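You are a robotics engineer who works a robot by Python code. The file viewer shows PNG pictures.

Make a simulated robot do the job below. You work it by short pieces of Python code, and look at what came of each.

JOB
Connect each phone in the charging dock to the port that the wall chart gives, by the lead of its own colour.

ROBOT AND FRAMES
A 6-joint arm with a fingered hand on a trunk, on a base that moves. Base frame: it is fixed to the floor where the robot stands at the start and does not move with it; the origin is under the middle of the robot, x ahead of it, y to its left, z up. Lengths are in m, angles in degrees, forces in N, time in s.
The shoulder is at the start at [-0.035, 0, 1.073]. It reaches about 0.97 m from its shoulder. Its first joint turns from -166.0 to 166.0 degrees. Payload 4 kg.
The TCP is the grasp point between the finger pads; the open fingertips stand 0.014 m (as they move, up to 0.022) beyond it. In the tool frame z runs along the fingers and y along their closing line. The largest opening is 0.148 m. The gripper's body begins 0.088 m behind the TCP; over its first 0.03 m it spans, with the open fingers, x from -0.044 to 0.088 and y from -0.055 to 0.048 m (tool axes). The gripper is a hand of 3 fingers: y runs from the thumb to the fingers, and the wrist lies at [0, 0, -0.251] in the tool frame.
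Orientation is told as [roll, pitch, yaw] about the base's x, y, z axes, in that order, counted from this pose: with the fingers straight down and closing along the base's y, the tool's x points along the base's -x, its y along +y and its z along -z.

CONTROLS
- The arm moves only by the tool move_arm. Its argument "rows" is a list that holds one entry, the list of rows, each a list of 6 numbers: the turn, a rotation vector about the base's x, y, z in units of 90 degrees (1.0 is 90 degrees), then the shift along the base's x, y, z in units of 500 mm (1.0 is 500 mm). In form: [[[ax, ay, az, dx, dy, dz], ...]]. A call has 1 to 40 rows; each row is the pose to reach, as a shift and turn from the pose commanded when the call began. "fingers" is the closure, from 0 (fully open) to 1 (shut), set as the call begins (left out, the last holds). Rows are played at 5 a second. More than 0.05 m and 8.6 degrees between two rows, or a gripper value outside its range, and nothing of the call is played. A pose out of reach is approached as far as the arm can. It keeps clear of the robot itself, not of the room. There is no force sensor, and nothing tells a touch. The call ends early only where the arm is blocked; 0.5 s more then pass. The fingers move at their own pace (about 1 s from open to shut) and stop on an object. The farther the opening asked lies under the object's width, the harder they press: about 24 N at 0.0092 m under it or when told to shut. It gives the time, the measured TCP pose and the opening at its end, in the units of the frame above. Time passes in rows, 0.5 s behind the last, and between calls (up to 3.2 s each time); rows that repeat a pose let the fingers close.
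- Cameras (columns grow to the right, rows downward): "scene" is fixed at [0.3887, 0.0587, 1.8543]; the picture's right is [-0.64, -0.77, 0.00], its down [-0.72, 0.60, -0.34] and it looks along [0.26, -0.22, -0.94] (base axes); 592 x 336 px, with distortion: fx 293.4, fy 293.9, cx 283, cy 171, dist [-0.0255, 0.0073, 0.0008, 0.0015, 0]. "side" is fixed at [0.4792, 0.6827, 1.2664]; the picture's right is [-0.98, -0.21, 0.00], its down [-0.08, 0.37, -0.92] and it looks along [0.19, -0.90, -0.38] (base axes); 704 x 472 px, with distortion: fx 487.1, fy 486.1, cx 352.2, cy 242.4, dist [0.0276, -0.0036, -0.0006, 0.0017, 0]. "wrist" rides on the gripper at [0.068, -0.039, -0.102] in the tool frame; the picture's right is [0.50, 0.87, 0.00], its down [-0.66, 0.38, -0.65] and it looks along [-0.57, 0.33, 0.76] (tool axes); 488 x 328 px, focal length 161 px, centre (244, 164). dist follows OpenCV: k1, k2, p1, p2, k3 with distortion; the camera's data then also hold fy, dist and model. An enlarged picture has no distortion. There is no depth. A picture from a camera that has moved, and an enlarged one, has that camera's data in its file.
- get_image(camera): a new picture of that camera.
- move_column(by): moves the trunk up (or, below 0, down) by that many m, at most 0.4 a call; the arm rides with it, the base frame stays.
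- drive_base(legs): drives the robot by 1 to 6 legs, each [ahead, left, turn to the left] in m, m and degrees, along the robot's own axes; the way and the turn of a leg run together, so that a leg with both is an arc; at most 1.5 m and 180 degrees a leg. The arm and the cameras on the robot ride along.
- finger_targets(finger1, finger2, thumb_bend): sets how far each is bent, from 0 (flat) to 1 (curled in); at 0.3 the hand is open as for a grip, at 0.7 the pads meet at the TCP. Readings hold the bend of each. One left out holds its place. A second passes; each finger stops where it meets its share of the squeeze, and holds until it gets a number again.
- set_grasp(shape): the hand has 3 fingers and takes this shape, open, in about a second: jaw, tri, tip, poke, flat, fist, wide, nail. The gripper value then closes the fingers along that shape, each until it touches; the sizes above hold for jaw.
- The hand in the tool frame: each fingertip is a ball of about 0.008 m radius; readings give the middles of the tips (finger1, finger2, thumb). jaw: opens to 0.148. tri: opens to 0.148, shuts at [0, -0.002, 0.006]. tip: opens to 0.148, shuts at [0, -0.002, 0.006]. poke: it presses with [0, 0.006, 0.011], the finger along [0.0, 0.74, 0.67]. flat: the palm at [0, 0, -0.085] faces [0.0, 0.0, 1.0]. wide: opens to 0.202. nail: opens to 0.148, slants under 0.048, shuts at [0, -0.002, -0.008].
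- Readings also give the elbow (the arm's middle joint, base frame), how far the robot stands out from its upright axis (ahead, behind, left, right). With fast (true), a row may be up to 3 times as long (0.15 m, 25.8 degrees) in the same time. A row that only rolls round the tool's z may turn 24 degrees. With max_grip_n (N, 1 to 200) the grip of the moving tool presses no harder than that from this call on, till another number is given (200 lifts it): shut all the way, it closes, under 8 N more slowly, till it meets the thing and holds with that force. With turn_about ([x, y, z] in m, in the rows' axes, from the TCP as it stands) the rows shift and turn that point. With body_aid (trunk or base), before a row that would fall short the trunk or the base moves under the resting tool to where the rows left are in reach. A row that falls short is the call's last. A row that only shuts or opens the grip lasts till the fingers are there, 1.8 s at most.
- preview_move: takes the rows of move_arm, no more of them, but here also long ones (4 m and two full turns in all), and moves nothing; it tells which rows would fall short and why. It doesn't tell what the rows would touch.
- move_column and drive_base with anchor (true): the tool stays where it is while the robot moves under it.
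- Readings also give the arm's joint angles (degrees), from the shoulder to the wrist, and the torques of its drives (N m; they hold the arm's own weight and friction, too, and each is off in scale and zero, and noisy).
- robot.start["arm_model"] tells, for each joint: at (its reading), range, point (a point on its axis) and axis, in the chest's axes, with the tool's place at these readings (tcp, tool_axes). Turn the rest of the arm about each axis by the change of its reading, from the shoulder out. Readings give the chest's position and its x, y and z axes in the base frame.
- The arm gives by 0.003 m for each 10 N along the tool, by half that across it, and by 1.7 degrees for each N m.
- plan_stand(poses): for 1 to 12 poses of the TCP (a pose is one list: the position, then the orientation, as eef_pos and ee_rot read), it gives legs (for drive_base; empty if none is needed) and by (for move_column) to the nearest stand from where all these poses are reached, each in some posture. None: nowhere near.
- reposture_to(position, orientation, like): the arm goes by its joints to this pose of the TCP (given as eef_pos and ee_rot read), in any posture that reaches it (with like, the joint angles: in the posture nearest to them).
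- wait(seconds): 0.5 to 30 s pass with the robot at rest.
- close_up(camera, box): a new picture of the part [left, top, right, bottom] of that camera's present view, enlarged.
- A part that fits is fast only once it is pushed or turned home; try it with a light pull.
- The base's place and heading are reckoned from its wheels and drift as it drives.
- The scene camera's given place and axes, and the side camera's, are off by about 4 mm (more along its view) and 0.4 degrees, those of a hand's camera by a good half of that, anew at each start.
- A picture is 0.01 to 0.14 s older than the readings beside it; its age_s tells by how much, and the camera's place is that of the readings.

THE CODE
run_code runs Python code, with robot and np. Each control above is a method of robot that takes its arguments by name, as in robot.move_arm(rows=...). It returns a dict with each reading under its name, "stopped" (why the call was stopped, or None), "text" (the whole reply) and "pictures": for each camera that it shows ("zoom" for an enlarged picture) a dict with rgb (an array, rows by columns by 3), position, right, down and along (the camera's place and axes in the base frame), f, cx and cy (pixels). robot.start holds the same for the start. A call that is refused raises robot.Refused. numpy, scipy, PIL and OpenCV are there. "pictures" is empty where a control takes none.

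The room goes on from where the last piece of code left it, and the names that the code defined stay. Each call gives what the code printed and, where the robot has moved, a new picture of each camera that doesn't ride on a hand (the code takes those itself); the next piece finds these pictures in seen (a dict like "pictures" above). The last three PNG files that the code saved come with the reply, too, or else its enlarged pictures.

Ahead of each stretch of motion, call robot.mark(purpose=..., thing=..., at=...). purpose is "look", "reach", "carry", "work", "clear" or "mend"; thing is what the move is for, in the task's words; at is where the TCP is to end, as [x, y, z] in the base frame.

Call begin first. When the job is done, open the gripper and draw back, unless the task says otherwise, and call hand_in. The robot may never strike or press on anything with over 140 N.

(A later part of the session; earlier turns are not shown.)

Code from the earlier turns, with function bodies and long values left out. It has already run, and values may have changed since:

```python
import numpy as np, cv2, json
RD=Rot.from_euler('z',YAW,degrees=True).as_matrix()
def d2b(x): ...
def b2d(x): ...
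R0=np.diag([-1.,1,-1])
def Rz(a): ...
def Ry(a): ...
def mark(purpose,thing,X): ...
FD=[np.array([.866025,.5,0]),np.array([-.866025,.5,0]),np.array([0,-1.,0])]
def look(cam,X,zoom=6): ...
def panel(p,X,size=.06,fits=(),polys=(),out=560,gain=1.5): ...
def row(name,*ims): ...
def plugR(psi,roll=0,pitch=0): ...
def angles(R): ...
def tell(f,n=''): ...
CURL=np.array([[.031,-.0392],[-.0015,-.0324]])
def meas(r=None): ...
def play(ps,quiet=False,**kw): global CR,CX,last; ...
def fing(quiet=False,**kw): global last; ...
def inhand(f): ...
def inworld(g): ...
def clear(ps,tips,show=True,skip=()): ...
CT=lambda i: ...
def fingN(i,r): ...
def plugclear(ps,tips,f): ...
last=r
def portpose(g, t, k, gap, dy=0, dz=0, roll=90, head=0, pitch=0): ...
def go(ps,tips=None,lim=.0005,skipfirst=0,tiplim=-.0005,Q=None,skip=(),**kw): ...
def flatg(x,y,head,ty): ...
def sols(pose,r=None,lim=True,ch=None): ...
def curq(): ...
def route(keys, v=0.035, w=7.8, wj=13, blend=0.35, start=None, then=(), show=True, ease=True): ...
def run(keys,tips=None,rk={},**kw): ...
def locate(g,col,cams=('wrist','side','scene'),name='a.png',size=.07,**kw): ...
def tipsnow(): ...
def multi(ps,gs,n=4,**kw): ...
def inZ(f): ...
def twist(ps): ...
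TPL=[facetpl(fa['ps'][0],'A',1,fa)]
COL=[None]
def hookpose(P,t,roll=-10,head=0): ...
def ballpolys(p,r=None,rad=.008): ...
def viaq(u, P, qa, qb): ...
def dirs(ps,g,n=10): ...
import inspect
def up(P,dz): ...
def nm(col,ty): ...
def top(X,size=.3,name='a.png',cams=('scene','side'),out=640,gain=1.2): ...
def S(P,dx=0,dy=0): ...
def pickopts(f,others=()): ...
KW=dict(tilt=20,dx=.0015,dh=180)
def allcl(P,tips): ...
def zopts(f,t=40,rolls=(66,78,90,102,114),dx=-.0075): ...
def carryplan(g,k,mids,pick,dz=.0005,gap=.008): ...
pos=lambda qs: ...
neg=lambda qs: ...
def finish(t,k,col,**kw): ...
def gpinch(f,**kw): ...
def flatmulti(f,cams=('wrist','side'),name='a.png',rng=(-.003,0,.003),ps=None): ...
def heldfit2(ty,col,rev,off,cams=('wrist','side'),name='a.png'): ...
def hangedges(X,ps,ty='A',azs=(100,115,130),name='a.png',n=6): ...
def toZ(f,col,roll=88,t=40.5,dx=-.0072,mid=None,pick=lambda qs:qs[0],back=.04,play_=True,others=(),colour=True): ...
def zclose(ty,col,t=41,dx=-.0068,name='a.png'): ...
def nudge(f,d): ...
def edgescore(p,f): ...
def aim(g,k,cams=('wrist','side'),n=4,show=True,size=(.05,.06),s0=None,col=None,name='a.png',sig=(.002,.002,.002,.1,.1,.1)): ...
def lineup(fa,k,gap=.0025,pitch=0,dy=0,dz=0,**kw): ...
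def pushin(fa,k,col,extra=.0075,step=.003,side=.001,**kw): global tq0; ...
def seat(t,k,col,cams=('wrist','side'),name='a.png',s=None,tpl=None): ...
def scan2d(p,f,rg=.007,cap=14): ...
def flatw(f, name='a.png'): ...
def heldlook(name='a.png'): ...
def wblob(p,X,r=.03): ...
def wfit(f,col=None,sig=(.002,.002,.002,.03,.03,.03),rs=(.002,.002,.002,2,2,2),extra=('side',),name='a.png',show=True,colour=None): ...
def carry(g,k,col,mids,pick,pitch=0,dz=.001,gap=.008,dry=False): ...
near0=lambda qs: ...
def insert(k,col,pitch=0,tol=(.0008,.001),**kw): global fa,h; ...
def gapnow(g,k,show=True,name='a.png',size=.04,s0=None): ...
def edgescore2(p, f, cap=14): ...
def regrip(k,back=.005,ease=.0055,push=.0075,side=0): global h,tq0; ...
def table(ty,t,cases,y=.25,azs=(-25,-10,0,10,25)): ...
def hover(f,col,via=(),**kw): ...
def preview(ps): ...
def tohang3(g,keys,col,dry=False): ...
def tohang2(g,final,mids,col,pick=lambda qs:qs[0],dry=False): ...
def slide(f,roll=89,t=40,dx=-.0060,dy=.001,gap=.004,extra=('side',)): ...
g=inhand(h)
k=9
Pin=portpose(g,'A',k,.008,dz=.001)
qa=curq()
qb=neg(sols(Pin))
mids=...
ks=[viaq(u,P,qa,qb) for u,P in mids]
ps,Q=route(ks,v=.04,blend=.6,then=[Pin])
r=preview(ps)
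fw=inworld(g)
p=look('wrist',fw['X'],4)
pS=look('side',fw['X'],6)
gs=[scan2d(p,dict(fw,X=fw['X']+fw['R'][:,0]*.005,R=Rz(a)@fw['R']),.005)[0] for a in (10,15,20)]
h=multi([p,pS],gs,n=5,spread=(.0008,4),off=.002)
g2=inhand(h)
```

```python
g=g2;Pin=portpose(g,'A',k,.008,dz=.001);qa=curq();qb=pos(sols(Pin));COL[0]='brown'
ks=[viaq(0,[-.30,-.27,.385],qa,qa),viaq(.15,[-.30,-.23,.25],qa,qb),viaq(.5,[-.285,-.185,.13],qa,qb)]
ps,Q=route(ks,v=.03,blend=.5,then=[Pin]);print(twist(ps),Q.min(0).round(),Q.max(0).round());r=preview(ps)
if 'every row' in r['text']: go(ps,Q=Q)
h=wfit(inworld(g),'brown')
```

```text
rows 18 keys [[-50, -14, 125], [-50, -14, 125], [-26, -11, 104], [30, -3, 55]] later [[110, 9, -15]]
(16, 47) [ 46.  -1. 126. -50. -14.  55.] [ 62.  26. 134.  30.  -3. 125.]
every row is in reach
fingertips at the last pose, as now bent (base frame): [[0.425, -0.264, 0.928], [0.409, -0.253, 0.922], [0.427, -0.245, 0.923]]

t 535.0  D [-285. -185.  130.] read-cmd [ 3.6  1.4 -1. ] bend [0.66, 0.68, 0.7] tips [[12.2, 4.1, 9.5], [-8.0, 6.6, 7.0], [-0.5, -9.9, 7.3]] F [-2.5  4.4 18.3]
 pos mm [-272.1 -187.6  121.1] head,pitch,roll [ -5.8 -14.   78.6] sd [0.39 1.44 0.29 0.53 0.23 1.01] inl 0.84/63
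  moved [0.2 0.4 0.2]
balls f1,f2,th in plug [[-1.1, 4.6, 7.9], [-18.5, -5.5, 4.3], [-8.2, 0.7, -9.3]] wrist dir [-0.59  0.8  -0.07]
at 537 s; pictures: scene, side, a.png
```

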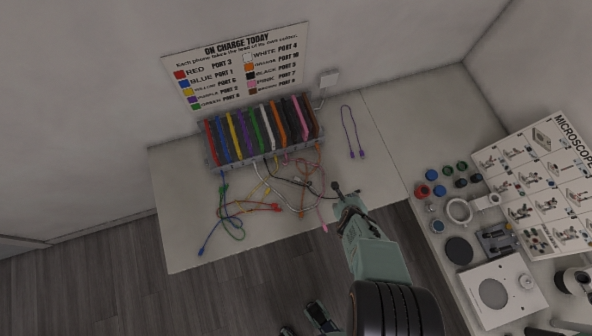

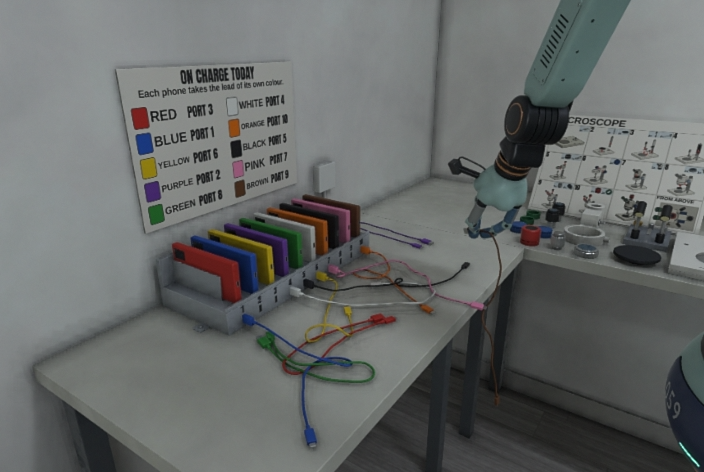

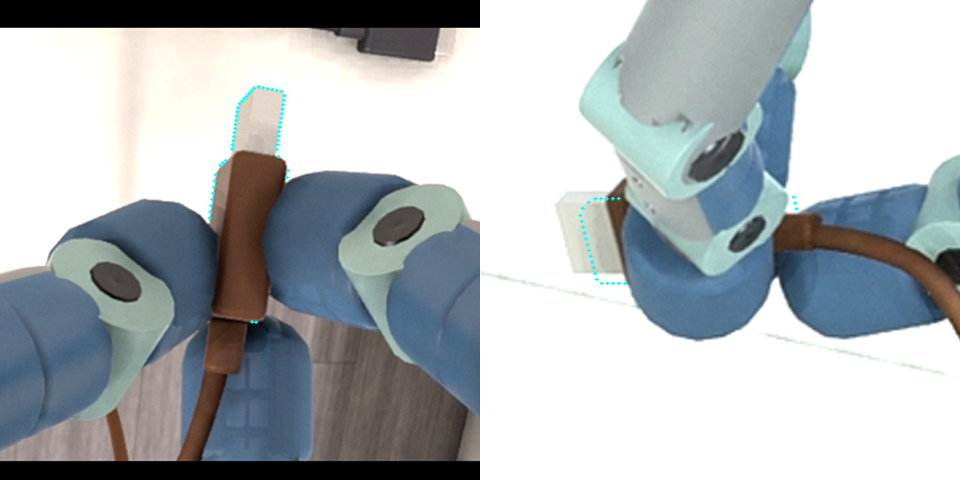

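```python
print(curq().round());fa=carry(g,k,'brown',[(.6,[-.17,-.16,.085])],pos)
```

```text
[ 46.  26. 126.  25.  -2.  60.]
rows 11 keys [[25, -2, 60], [76, 4, 15], [119, 10, -25], [110, 9, -15]] later []
twist (18, 19) [ 39.  26.  85.  28.  -2. -19.] [ 46.  57. 125. 113.   9.  58.]
table:4.8 f2L1@10 | table:5.3 f2L2@10 | dock:20.1 f1L1@10 | dock:19.9 nail1@10 | ph9:29.1 f1L1@10 | ph9:29.4 f1L2@10 | plA10:14.5 f1L1@10 | plA10:15.0 f1L2@10 | coA10:17.6 f1L1@10 | coA10:17.8 f1L2@10
t 540.2  D [ -43.2 -147.1   25. ] read-cmd [1.7 2.7 1.4] bend [0.66, 0.68, 0.7] tips [[12.6, 5.0, 9.5], [-6.8, 6.5, 7.0], [-0.5, -9.9, 7.3]] F [ 0.5 -5.7 -0.8]
  wrist-only inl 0.77, along ray -1.7 score 4.0 (median 2.2)
 pos mm [ -25.9 -145.7   22. ] head,pitch,roll [ 0.6 -0.6 87.8] sd [0.11 0.32 0.08 0.32 0.2  0.45] inl 0.68/107
tip-port [-5.38  1.63  3.82] shift [2.9 1.3 0.5] rim 0.16/72
balls f1,f2,th in plug [[-0.6, 2.5, 9.1], [-17.2, -7.1, 4.5], [-7.7, -1.3, -9.2]] wrist dir [-0.6   0.8  -0.06]
at 543 s; pictures: scene, side, a.png
```

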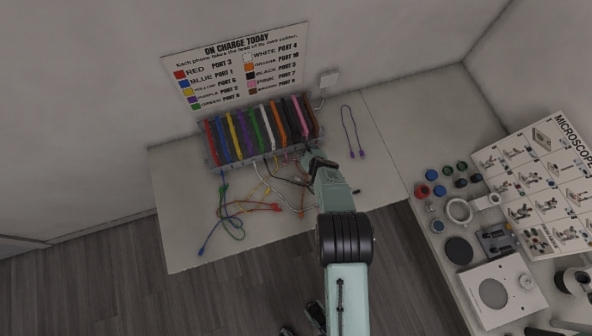

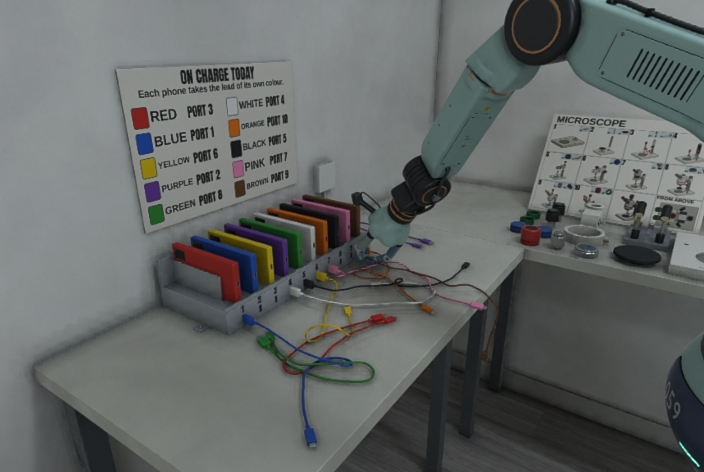

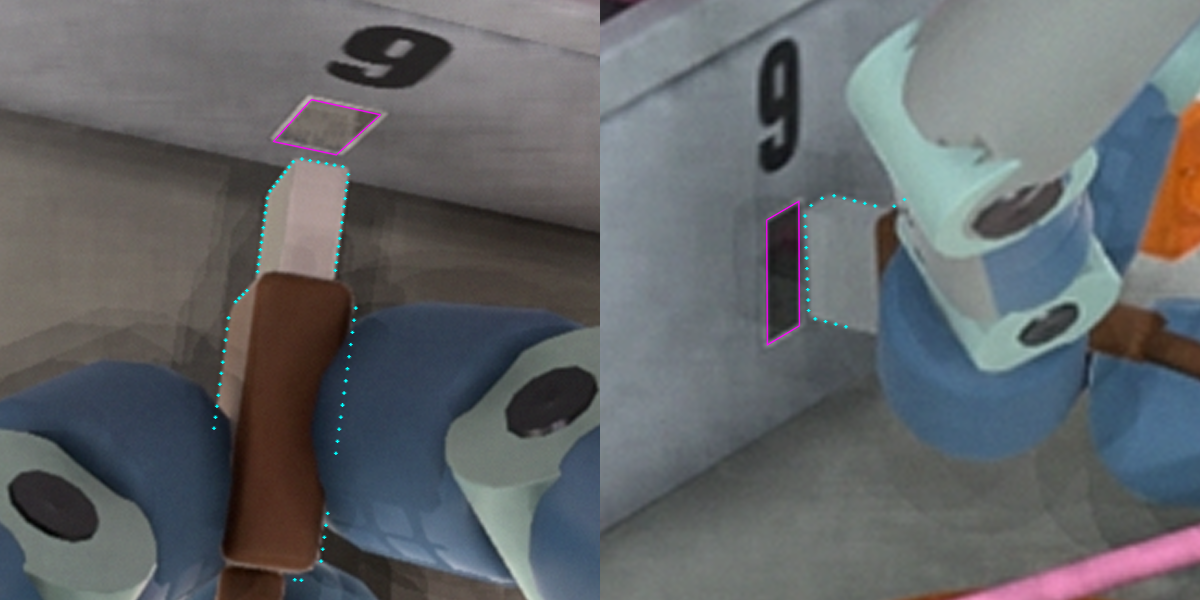

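```python
insert(9,'brown',side=.0003)
```

```text
table:0.7 f2L1@1 | table:1.2 f2L2@1 | dock:17.3 f1L1@1 | dock:17.0 nail1@1 | ph10:26.5 f1L1@1 | ph10:27.0 f1L2@1 | plA10:9.0 f1L1@1 | plA10:9.5 f1L2@1 | coA10:12.5 f1L1@1 | coA10:13.0 f1L2@1
  wrist-only inl 0.75, along ray 0.8 score 3.9 (median 2.3)
 pos mm [ -23.6 -147.6   17.4] head,pitch,roll [ 0.4  0.3 90. ] sd [0.1  0.32 0.07 0.32 0.19 0.42] inl 0.77/103
tip-port [-3.06 -0.31 -0.47] shift [2.2 1.  0.4] rim 0.22/50
t 545.3  D [ -20.8 -148.5   21.3] read-cmd [-3.3  1.2  0.9] bend [0.66, 0.68, 0.7] tips [[11.4, 4.9, 9.0], [-9.1, 6.4, 7.1], [0.2, -10.3, 7.1]] F [-14.2   0.2  -0.8]
tip-port [ 9.7 -0.1  0.1] [-0.3  0.  89.2] shift [-3.4 -0.3  0.6] inl 0.65/34 ncc 0.88/4373 best [(np.float64(9.5), 0, 2.48), (np.float64(9.5), 2, 2.38), (np.float64(9.5), 4, 2.35)]
balls f1,f2,th in plug [[-0.7, 2.4, 10.3], [-17.7, -8.2, 5.3], [-6.2, -0.3, -7.7]] wrist dir [-0.6   0.8  -0.04]
at 545 s; pictures: scene, side, b.png, a.png
```

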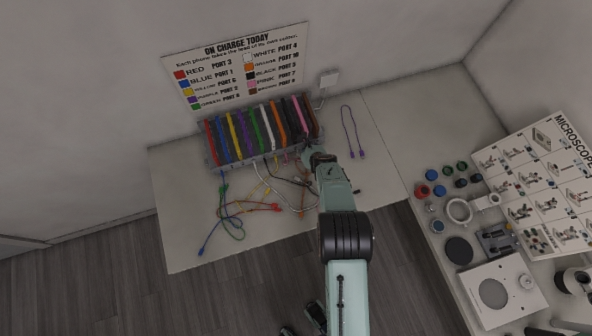

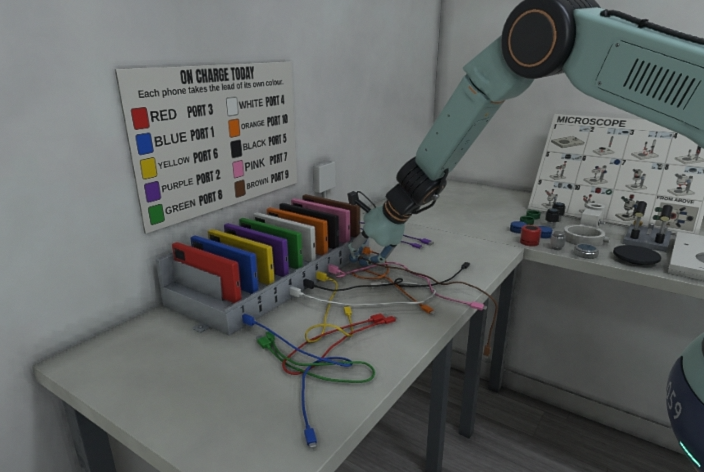

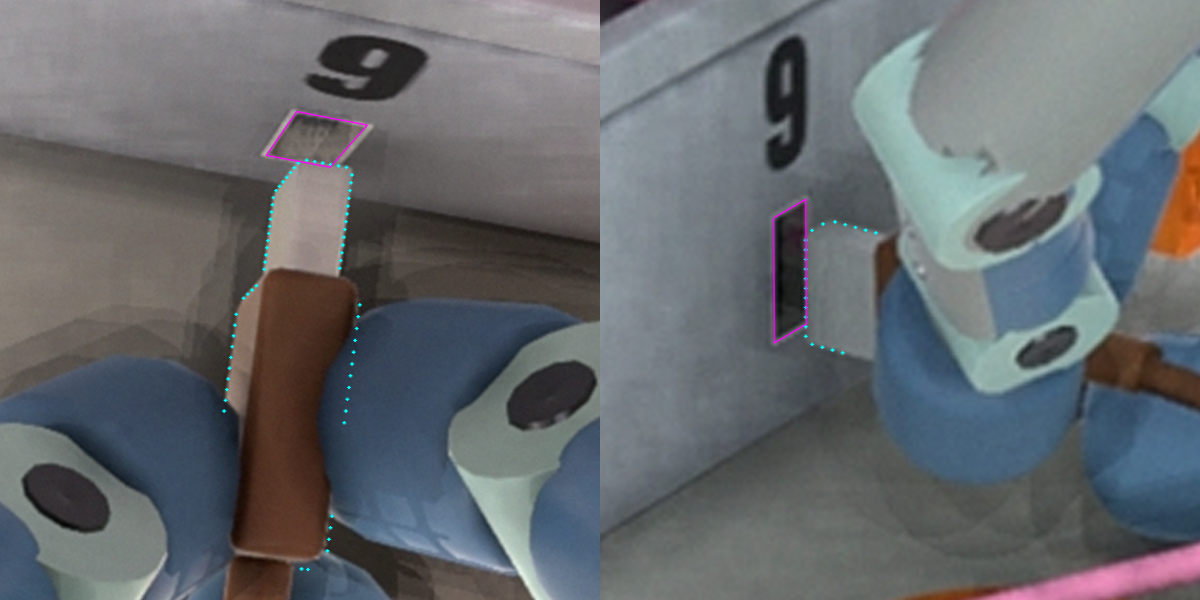

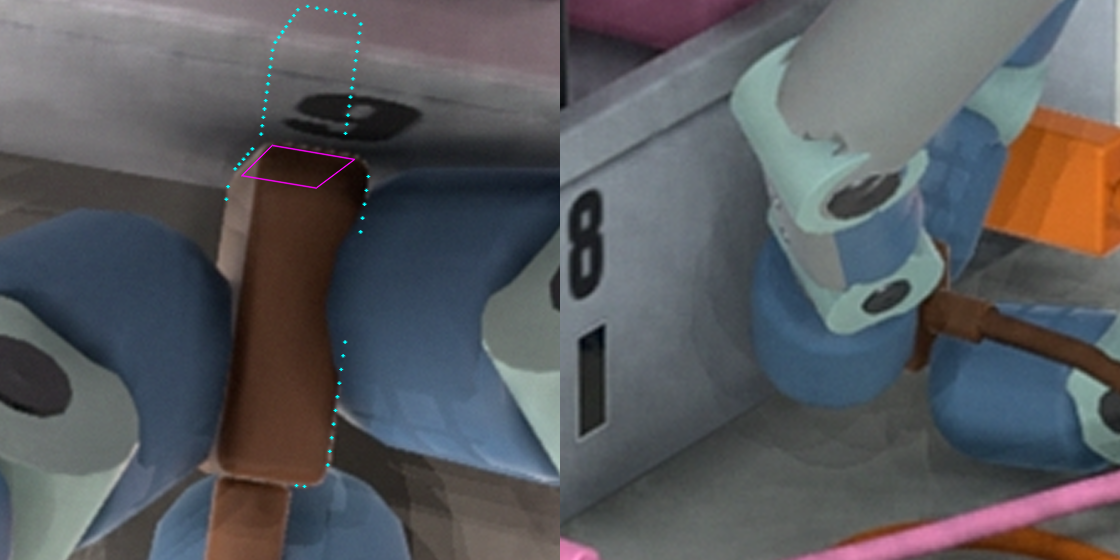

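```python
def release(t,k,col,ease=.006,up=(-.022,-.003,.035),cams=('wrist','side'),fg=(.675,.665,.63)):
    X1,R0c=meas();mark('clear',nm(col,t),X1+RD@np.array(up))
    play([(X1+RD@np.array([-ease,-.0005,0]),R0c)],quiet=True);fing(finger1=fg[0],finger2=fg[1],thumb_bend=fg[2],quiet=True);X1,_=meas()
    run([(X1+RD@np.array([-.004,-.002,.003]),R0c),(X1+RD@np.array(up),R0c)],rk=dict(v=.012,blend=.15,show=False),lim=-.008,tiplim=-.008,skip=('table',),quiet=True)
    return seat(t,k,col,cams=cams,s=fa['sh']['wrist'],tpl=TPL[0])
fs=finish('A',9,'brown',up=(-.022,-.008,.035),fg=(.645,.65,.63))
```

```text
dock:4.9 f1L1@0 | dock:5.4 f1L2@0 | ph10:13.2 f1L1@0 | ph10:13.7 f1L2@0 | plA10:8.8 f1L1@0 | plA10:8.6 f1L2@0 | coA10:14.7 f1L1@0 | coA10:13.9 f1L2@0
  shift [2.3 1.  0.4] ncc 0.97/6160
seat A 9 depth 9.3 of 9.0 [0.3 0.2] [ 0.1  0.4 90. ] inl 0.79/111 [[0.1, 0.0, 0.0]]
at 549 s; pictures: scene, side, c.png, a.png, b.png
```

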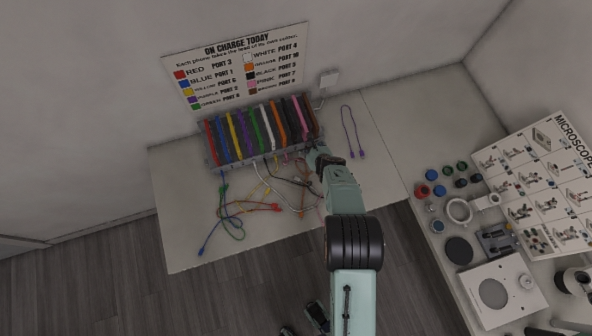

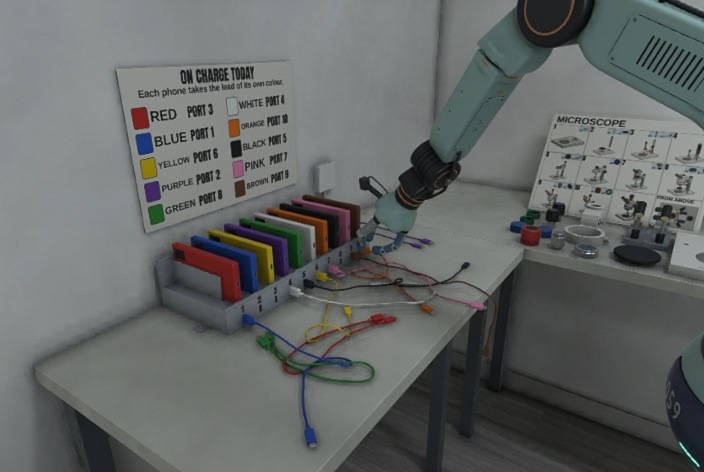

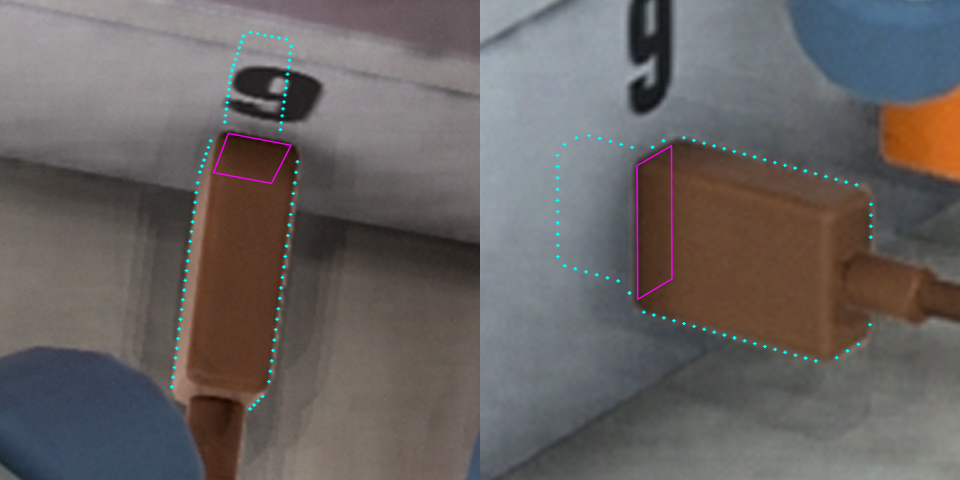

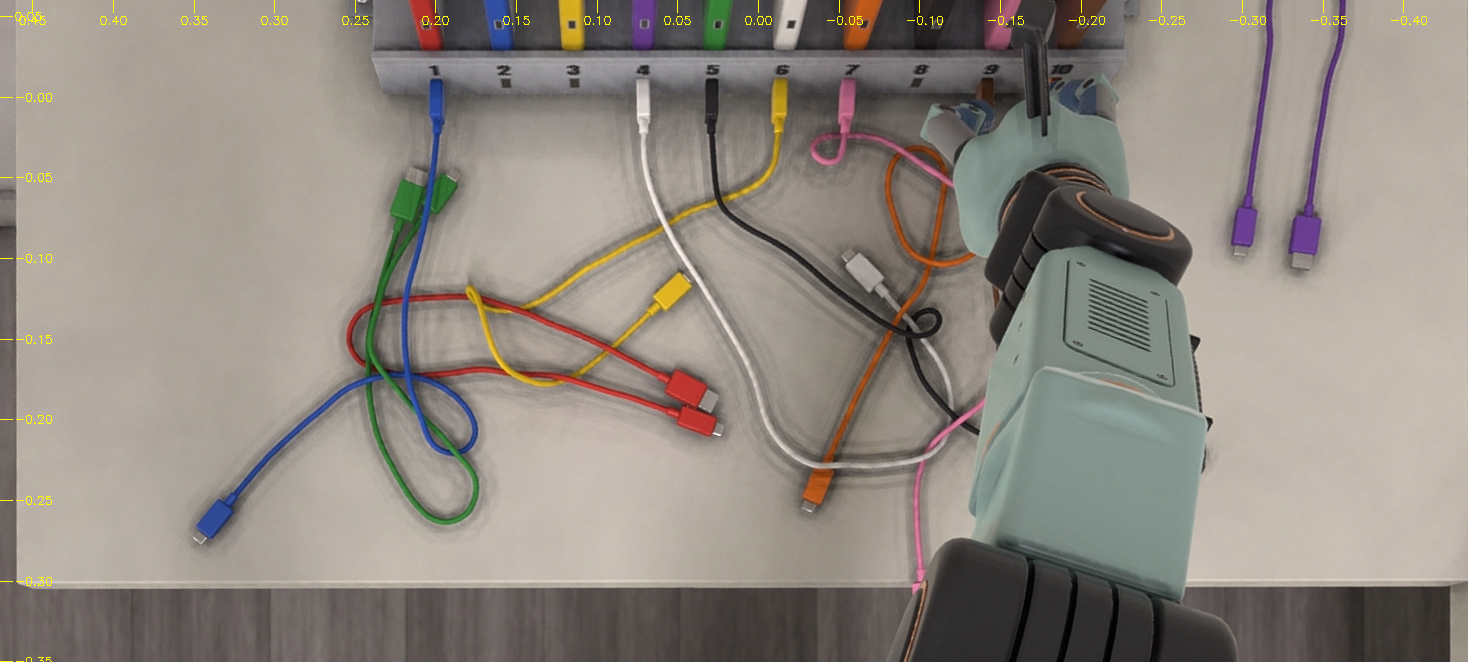

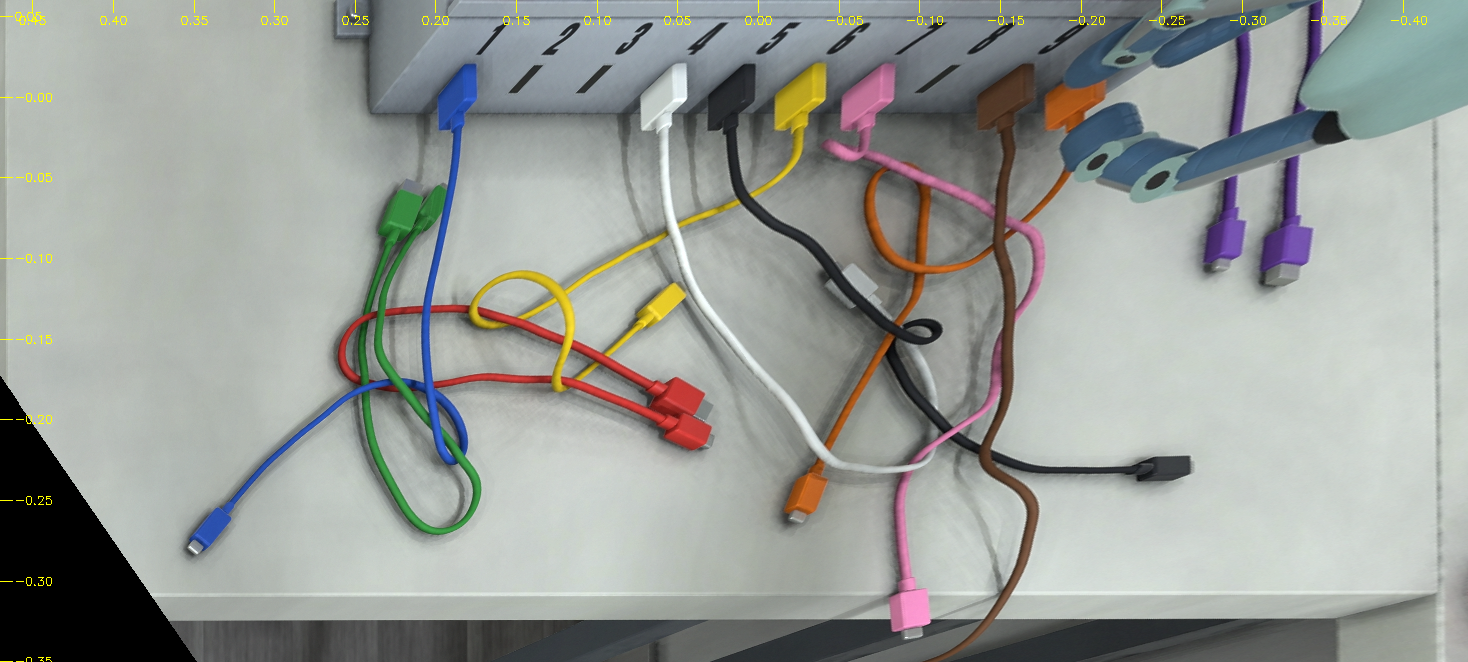

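```python
COL[0]='green';fg=locate(flatg(-.065,.212,-15,'A'),'green',cams=('side','scene'),name='c.png')
top(d2b([-.075,.205,.004]),.11,name='a.png',out=700,gain=1.5);top(d2b([-.185,.05,.004]),.11,name='b.png',out=700,gain=1.5)
```

```text
green pos mm [-67.8 209.5   3.9] head,pitch,roll [-20.9  -0.2   0.4] sd [0.62 0.26 0.43 1.19 0.34 0.28] inl 0.76/143
   offsets [[-0.1, 0.0, -0.0]] inl [0.77, 0.76]
at 549 s; pictures: c.png, a.png, b.png
```

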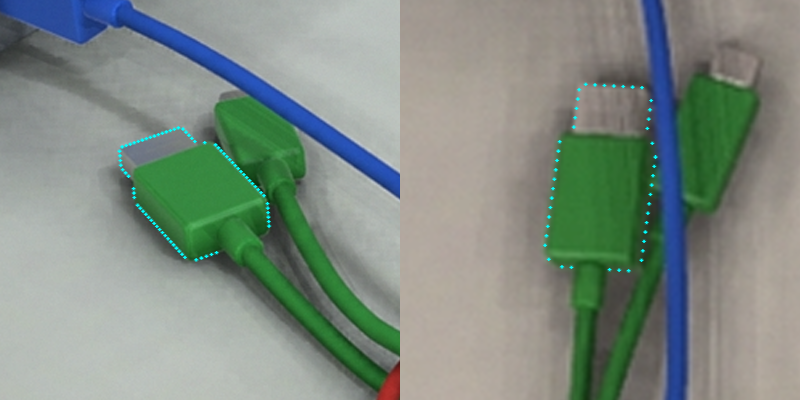

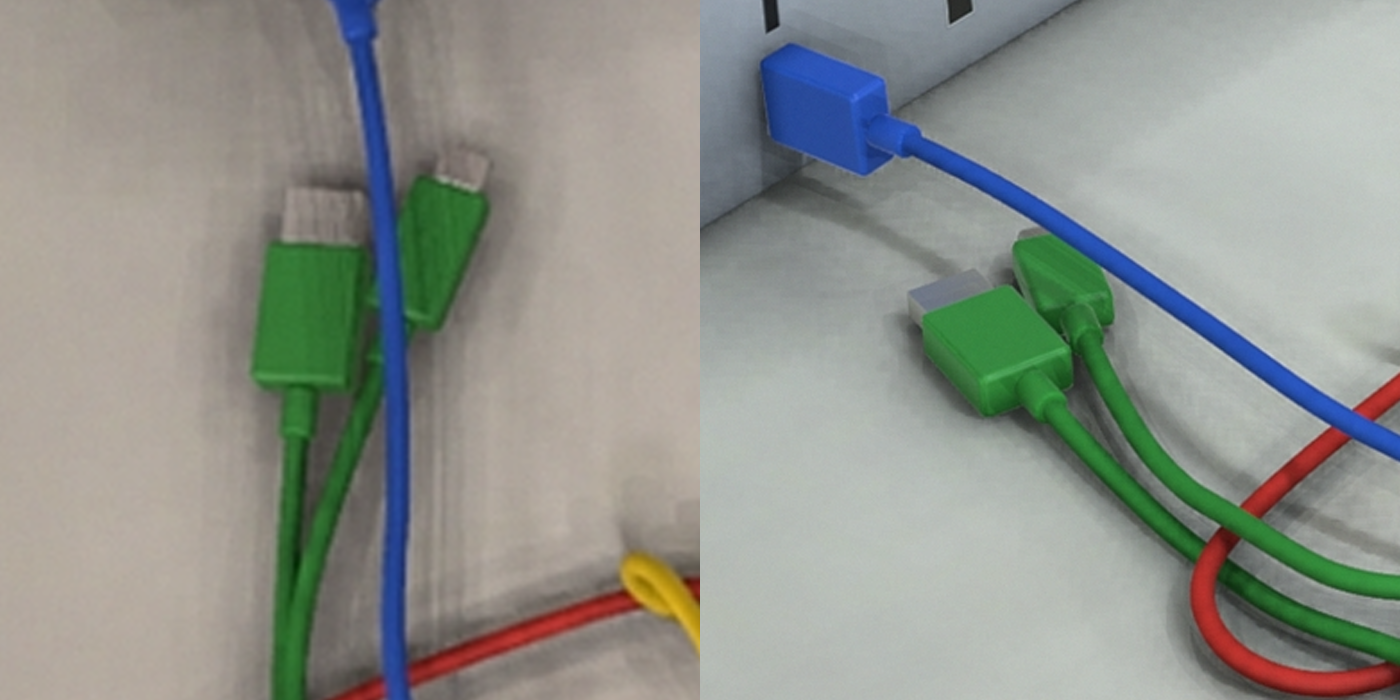

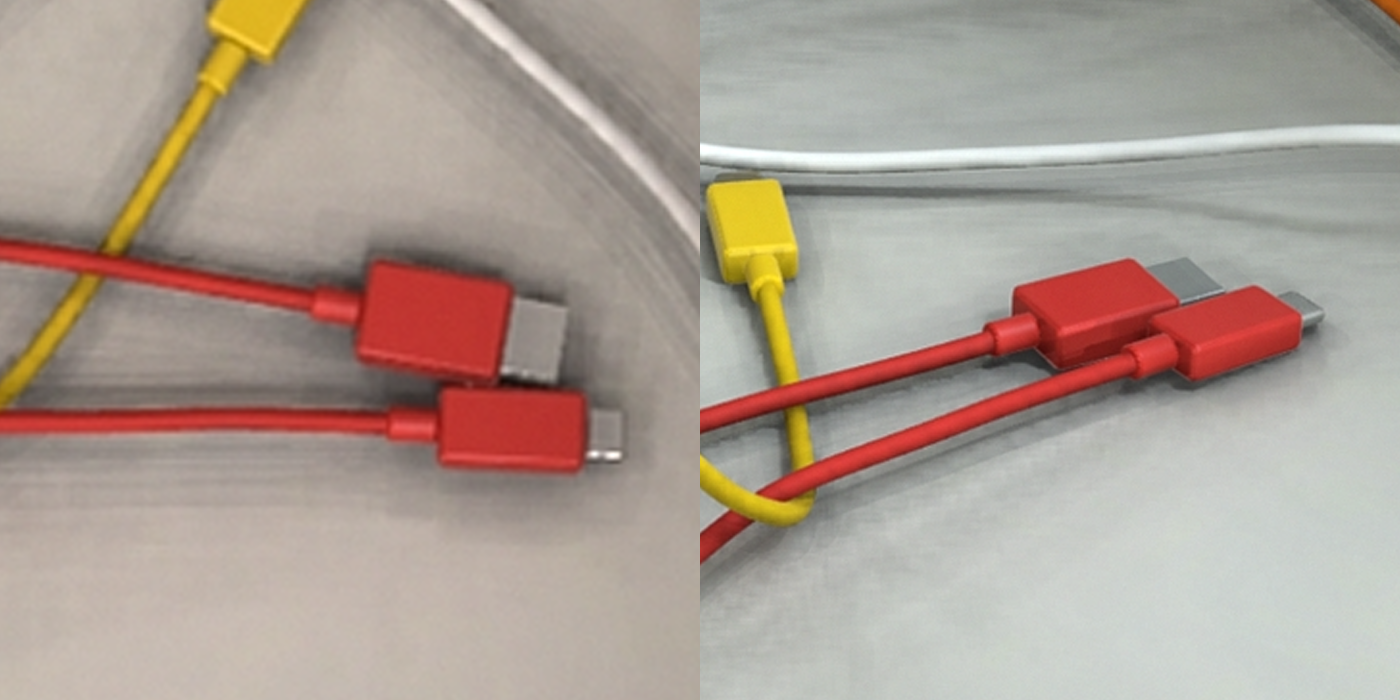

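```python
COL[0]='red';fr=flatmulti(flatg(-.183,.04,-118,'A'),cams=('side','scene'),rng=(-.004,0,.004));frc=flatmulti(flatg(-.204,.034,-107,'C'),cams=('side','scene'),rng=(-.004,0,.004),name='b.png')
TH=[np.array([.0198,.011,.0055]),np.array([.018,-.0099,-.0452]),np.array([.0002,-.0161,-.0017])]
def hookat(fc,back,off,z,t=38,roll=-8,side=1):
    hd=angles(fc['R'])[0];P=b2d(fc['X'])+RD.T@plugR(hd)@np.array([-back,side*off,0]);P[2]=z;return hookpose(P,t,roll,hd+side*90)
P=hookat(frc,.042,.012,.0105);print(S(P),curq().round());clear([P],TH);print(plugclear([P],TH,fr),plugclear([P],TH,frc),[(b2d(P[0]+P[1]@a)*1e3).round().tolist() for a in TH])
```

```text
pos mm [-185.    36.1    3.8] head,pitch,roll [-117.3   -2.    -0.9] sd [0.42 0.66 0.43 1.09 0.38 0.47] inl 0.67/159
[[0.1, 0.3, -0.1]]
 pos mm [-204.8   29.7    3.9] head,pitch,roll [-108.9   -4.8    0.4] sd [0.57 0.58 0.43 0.97 0.45 0.53] inl 0.80/128
[[0.0, 0.2, -0.1]]
[[12, 47, 120, -159, 32, -49], [12, 47, 120, 21, -32, 131]] [41. 53. 87. 95. 11.  0.]
table:11.1 f2L0@0 | table:-2.9 nail1@0
(np.float64(-0.0012), 'nail1', 0) (np.float64(0.0012), 'f1L2', 0) [[-180.0, 66.0, 10.0], [-199.0, 85.0, 58.0], [-176.0, 99.0, 19.0]]
at 549 s; pictures: a.png, b.png
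```

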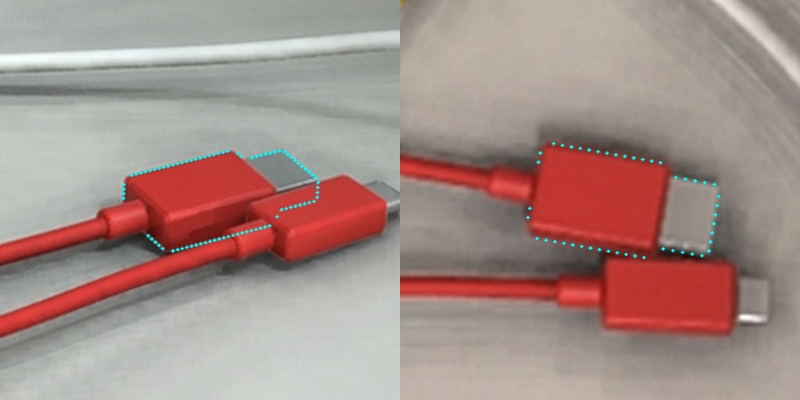

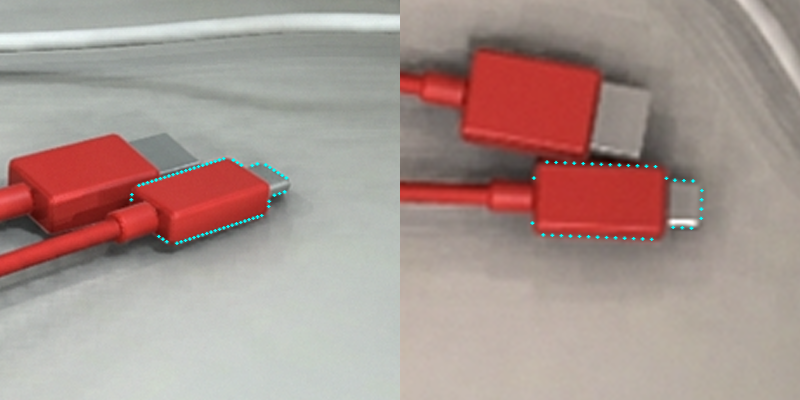

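```python
print(CURL,CT(1),CT(2),FD,fingN(0,.0225))
TH=[fingN(0,.0225),CT(1),CT(2)]
def hook2(P,pull,t=25,i=0):
    # finger i on the far side, the wrist leaning towards the pull (a heading)
    a=np.degrees(np.arctan2(*(R0@FD[i])[[1,0]]));R=RD@Rz(pull+180)@Ry(-t)@Rz(-a)@R0;return d2b(P)-R@TH[i],R
def onaxis(fc,back,off,z): hd=angles(fc['R'])[0];P=b2d(fc['X'])+RD.T@plugR(hd)@np.array([-back,off,0]);P[2]=z;return P
for t in (20,25,30):
    P=hook2(onaxis(frc,.044,.0115,.012),161,t);print(t,S(P));clear([P],TH);print(plugclear([P],TH,fr),plugclear([P],TH,frc),[(b2d(P[0]+P[1]@a)*1e3).round().tolist() for a in TH])
```

```text
[[ 0.031  -0.0392]
 [-0.0015 -0.0324]] [ 0.013  -0.0075 -0.045 ] [ 0.     0.015 -0.045] [array([0.866, 0.5  , 0.   ]), array([-0.866,  0.5  ,  0.   ]), array([ 0., -1.,  0.])] [0.0195 0.0112 0.006 ]
20 [[14, 44, 111, 97, -8, -11]]
table:20.8 f1L1@0 | table:-0.7 nail1@0
(np.float64(0.0003), 'f1L2', 0) (np.float64(0.0015), 'f1L2', 0) [[-180.0, 68.0, 12.0], [-205.0, 90.0, 55.0], [-214.0, 66.0, 55.0]]
25 [[13, 44, 114, -123, 12, -149], [13, 44, 114, 57, -12, 31]]
table:21.6 f1L1@0 | table:-0.5 nail1@0
(np.float64(0.0003), 'f1L2', 0) (np.float64(0.0015), 'f1L2', 0) [[-180.0, 68.0, 12.0], [-209.0, 91.0, 52.0], [-217.0, 67.0, 52.0]]
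30 [[12, 45, 117, -137, 20, -134], [12, 45, 117, 43, -20, 46]]
table:21.1 f3L0@0 | table:-0.2 nail1@0
(np.float64(0.0003), 'f1L2', 0) (np.float64(0.0015), 'f1L2', 0) [[-180.0, 68.0, 12.0], [-212.0, 92.0, 49.0], [-220.0, 68.0, 49.0]]
at 549 s; pictures: none, as the robot has not moved
```

```python
Pk=onaxis(frc,.044,.0115,.0122);H0=hook2(Pk,161,30);mark('reach','red lead, small plug',H0[0])
fing(finger1=.625,finger2=1.,thumb_bend=1.,quiet=True);qa=curq();qb=pos(sols(H0))
run([viaq(.4,[-.11,-.08,.085],qa,qb),up(H0,.04),up(H0,.016)],tips=TH,skipfirst=1)
print(tipsnow());fw=flatw(fr,name='b.png');Xk=d2b(Pk);row('a.png',panel(look('wrist',Xk,3),Xk,.1,[fw],out=560),panel(look('side',Xk,6),Xk,.1,out=560))
```

```text
rows 11 keys [[95, 11, 0], [75, -2, 18], [51, -17, 36], [46, -19, 42]] later []
table:16.0 nail1@9
t 552.8  D [-200.9   75.    22.1] read-cmd [1.8 2.2 0.8] bend [0.62, 0.73, 0.84] tips [[19.3, 10.5, 5.5], [0.2, 23.8, -9.3], [-0.3, 13.0, -12.5]] F [-5.1  4.4  9.1]
[array([0.0193, 0.0105, 0.0055]), array([ 0.0002,  0.0238, -0.0093]), array([-0.0003,  0.013 , -0.0125])]
 pos mm [-183.7   40.9    4. ] head,pitch,roll [-118.2   -1.4   -0.6] sd [0.89 0.16 0.3  1.71 1.64 1.1 ] inl 0.43/23
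score 2.90 (1.29) moved [1.3 4.8 0.2]
at 553 s; pictures: scene, side, b.png, a.png
```

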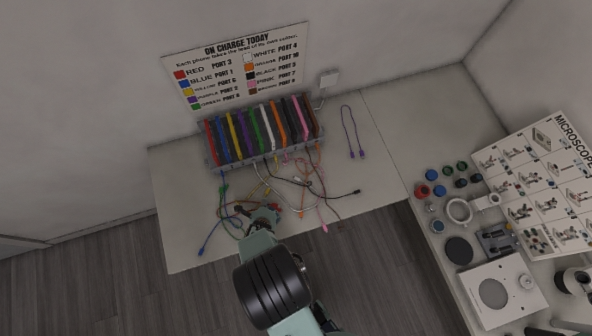

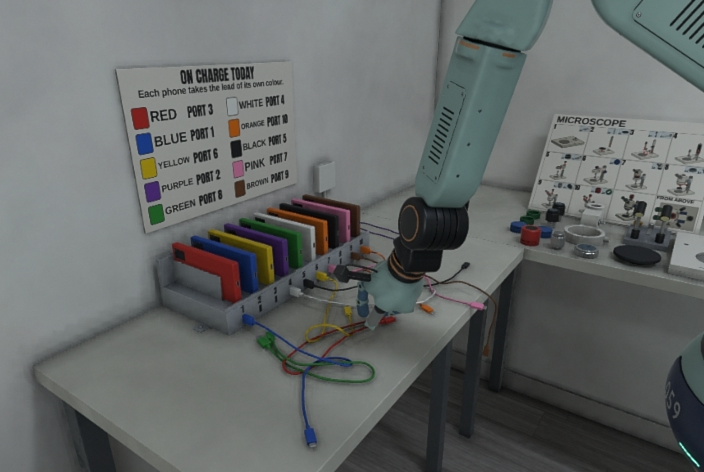

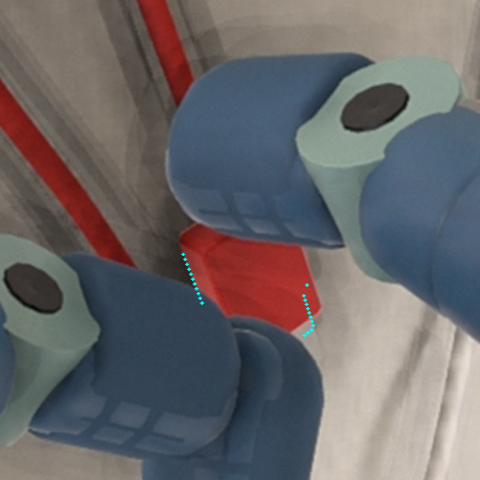

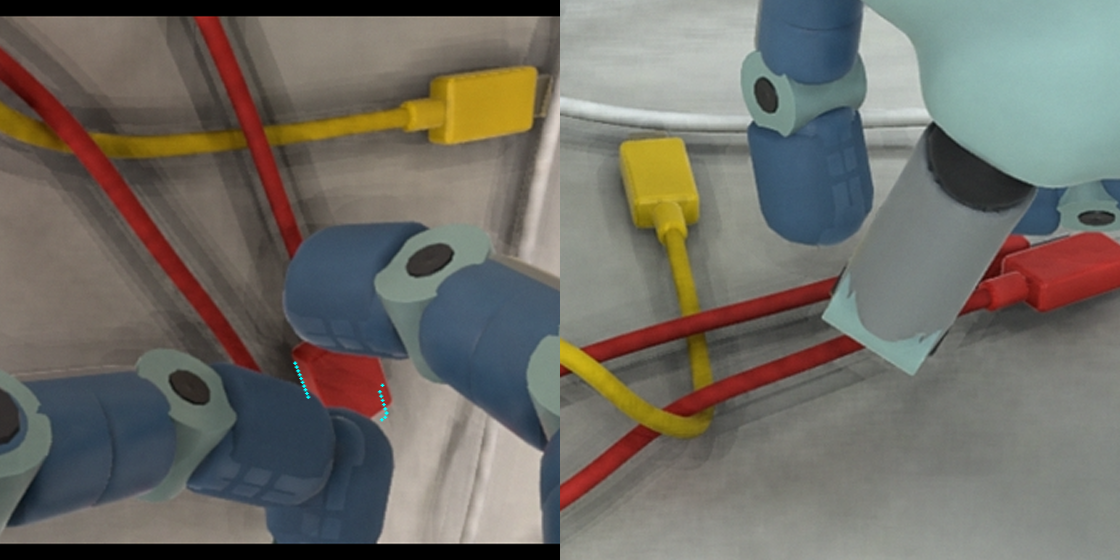

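```python
def axisline(f,a=.02,b=.06): return np.array([f['X']-f['R'][:,0]*u for u in (a,b,a)])
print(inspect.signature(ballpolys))
X0,R0c=meas();bl=X0+R0c@tipsnow()[0];th=np.linspace(0,2*np.pi,24)
def ring(p,c,r=.008): u=c-p['position'];u/=np.linalg.norm(u);a=np.cross(u,p['down']);a/=np.linalg.norm(a);b=np.cross(u,a);return c+r*(np.outer(np.cos(th),a)+np.outer(np.sin(th),b))
pw,pS,pC=look('wrist',Xk,3),look('side',Xk,6),look('scene',Xk,6)
row('a.png',*[panel(p,Xk,.08,[],[axisline(fr),axisline(frc),ring(p,bl)],out=520) for p in (pw,pS,pC)])
```

```text
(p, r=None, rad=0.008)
at 553 s; pictures: a.png
```

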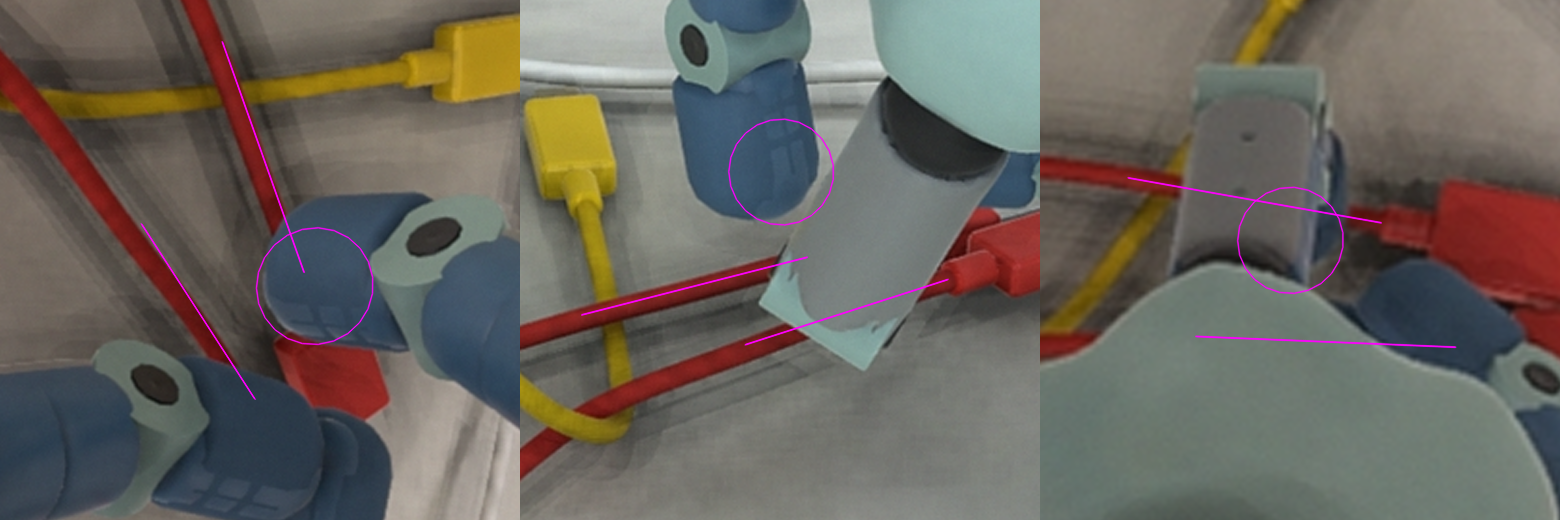

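```python
Pk2=Pk+np.array([-.002,0,0]);u=RD.T@plugR(168)[:,0]
ks=[hook2(Pk2+[0,0,.004],161,30),hook2(Pk2,161,30),hook2(Pk2+u*.012,161,30),hook2(Pk2+u*.052,161,30)];mark('work','red lead, small plug',ks[-1][0])
run(ks,rk=dict(v=.012,blend=.08),tiplim=-.002)
P=hook2(Pk2+u*.046+[0,0,.03],161,30);mark('clear','red lead, small plug',P[0]);run([P],rk=dict(v=.015),tiplim=-.002,quiet=True)
X=d2b([-.21,.05,0]);row('a.png',*[panel(look(c,X,2 if c=='wrist' else 5),X,.16,out=520) for c in ('wrist','side','scene')])
```

```text
rows 8 keys [[46, -19, 42], [43, -20, 45], [42, -20, 46], [40, -21, 49], [36, -26, 56]] later []
table:3.6 f2L1@7 | table:0.1 nail1@3
t 554.9  D [-253.8   85.8    6.1] read-cmd [2.2 0.7 0.8] bend [0.62, 0.72, 0.89] tips [[20.0, 11.5, 6.1], [-1.0, 24.2, -6.9], [-0.4, 15.6, -10.1]] F [-3.   4.3  5.9]
rows 4 keys [[36, -26, 56], [41, -22, 50]] later []
table:6.0 f2L1@0 | table:4.4 nail1@0
at 556 s; pictures: scene, side, a.png
```

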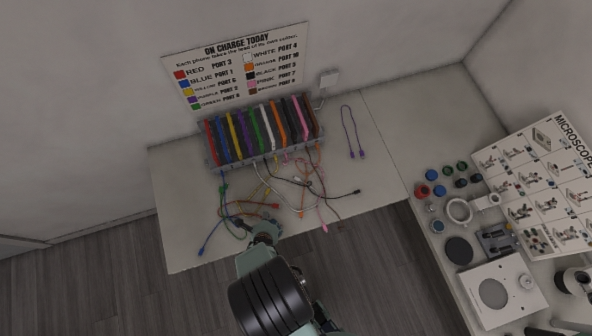

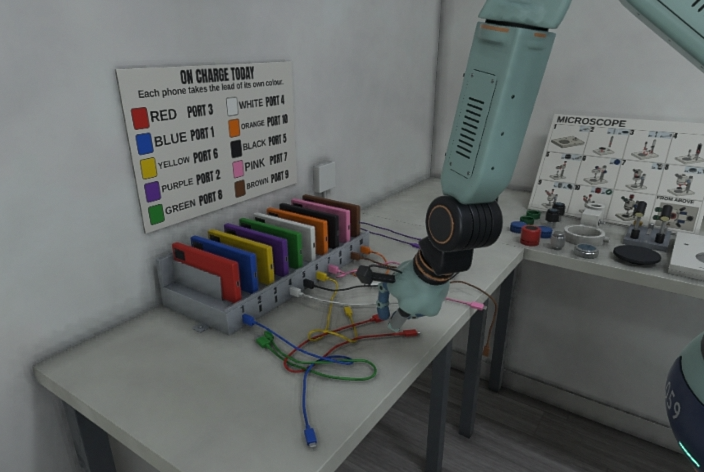

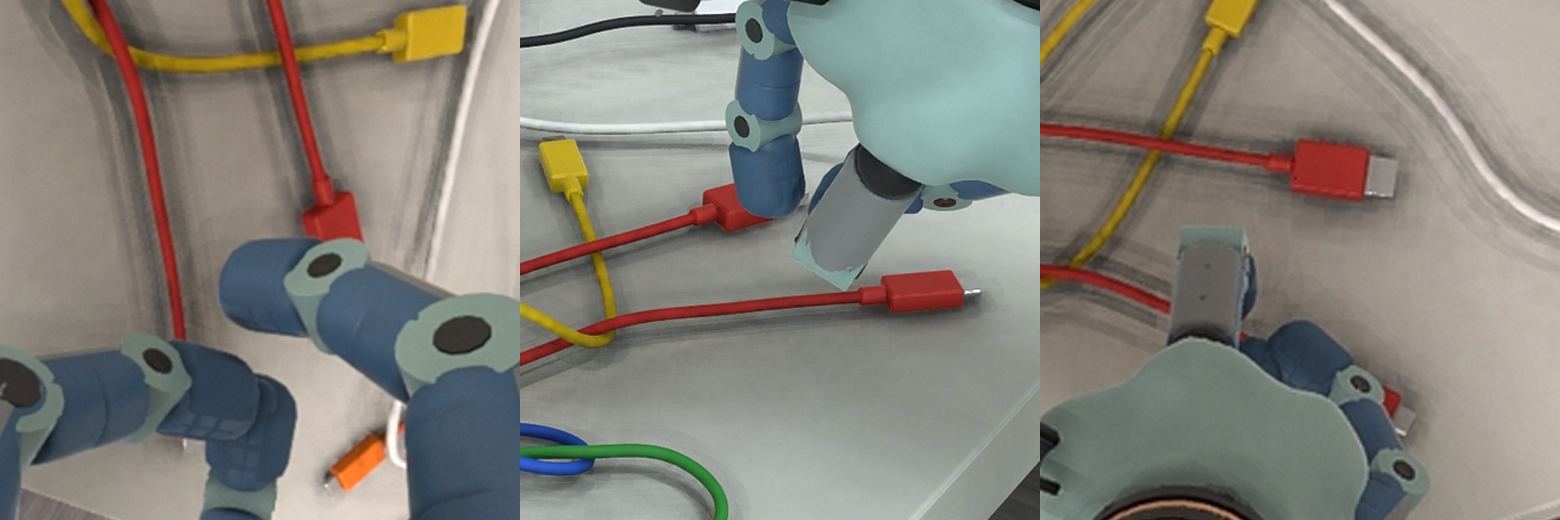

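```python
COL[0]='red';pickopts(fr);print(curq().round())
play([meas()],fingers=.81,max_grip_n=200,quiet=True);print(tipsnow())
f=hover(fr,'red',**KW);print(tipsnow())
```

```text
20 0 [[16, 56, 80, -19, 51, -162]] []
20 180 [[29, 50, 97, 49, 29, -54], [29, 50, 97, -131, -29, 126]] []
[  9.  38. 127.  41. -22.  50.]
[array([ 0.0196,  0.0108, -0.0074]), array([-0.0188,  0.0109, -0.0083]), array([-0.0001, -0.0224, -0.0074])]
rows 15 keys [[41, -22, 50], [45, 31, -49], [47, 30, -52]] later []
table:15.1 f3L1@13 | table:3.7 nail3@13
t 560.4  D [-179.6   46.6   20.3] read-cmd [ 1.7 -0.6  0.5] bend [0.68, 0.67, 0.55] tips [[19.6, 10.8, -7.4], [-18.8, 10.9, -8.3], [-0.1, -22.4, -7.4]] F [-0.9 -0.8  5.5]
 pos mm [-188.6   34.8    3.6] head,pitch,roll [-116.5   -0.5   -3.5] sd [0.15 0.19 0.29 1.48 1.21 0.75] inl 0.59/82
score 3.33 (1.17) moved [-3.5 -1.3 -0.2]
[array([ 0.0196,  0.0108, -0.0074]), array([-0.0188,  0.0109, -0.0083]), array([-0.0001, -0.0224, -0.0074])]
at 560 s; pictures: scene, side, a.png
```

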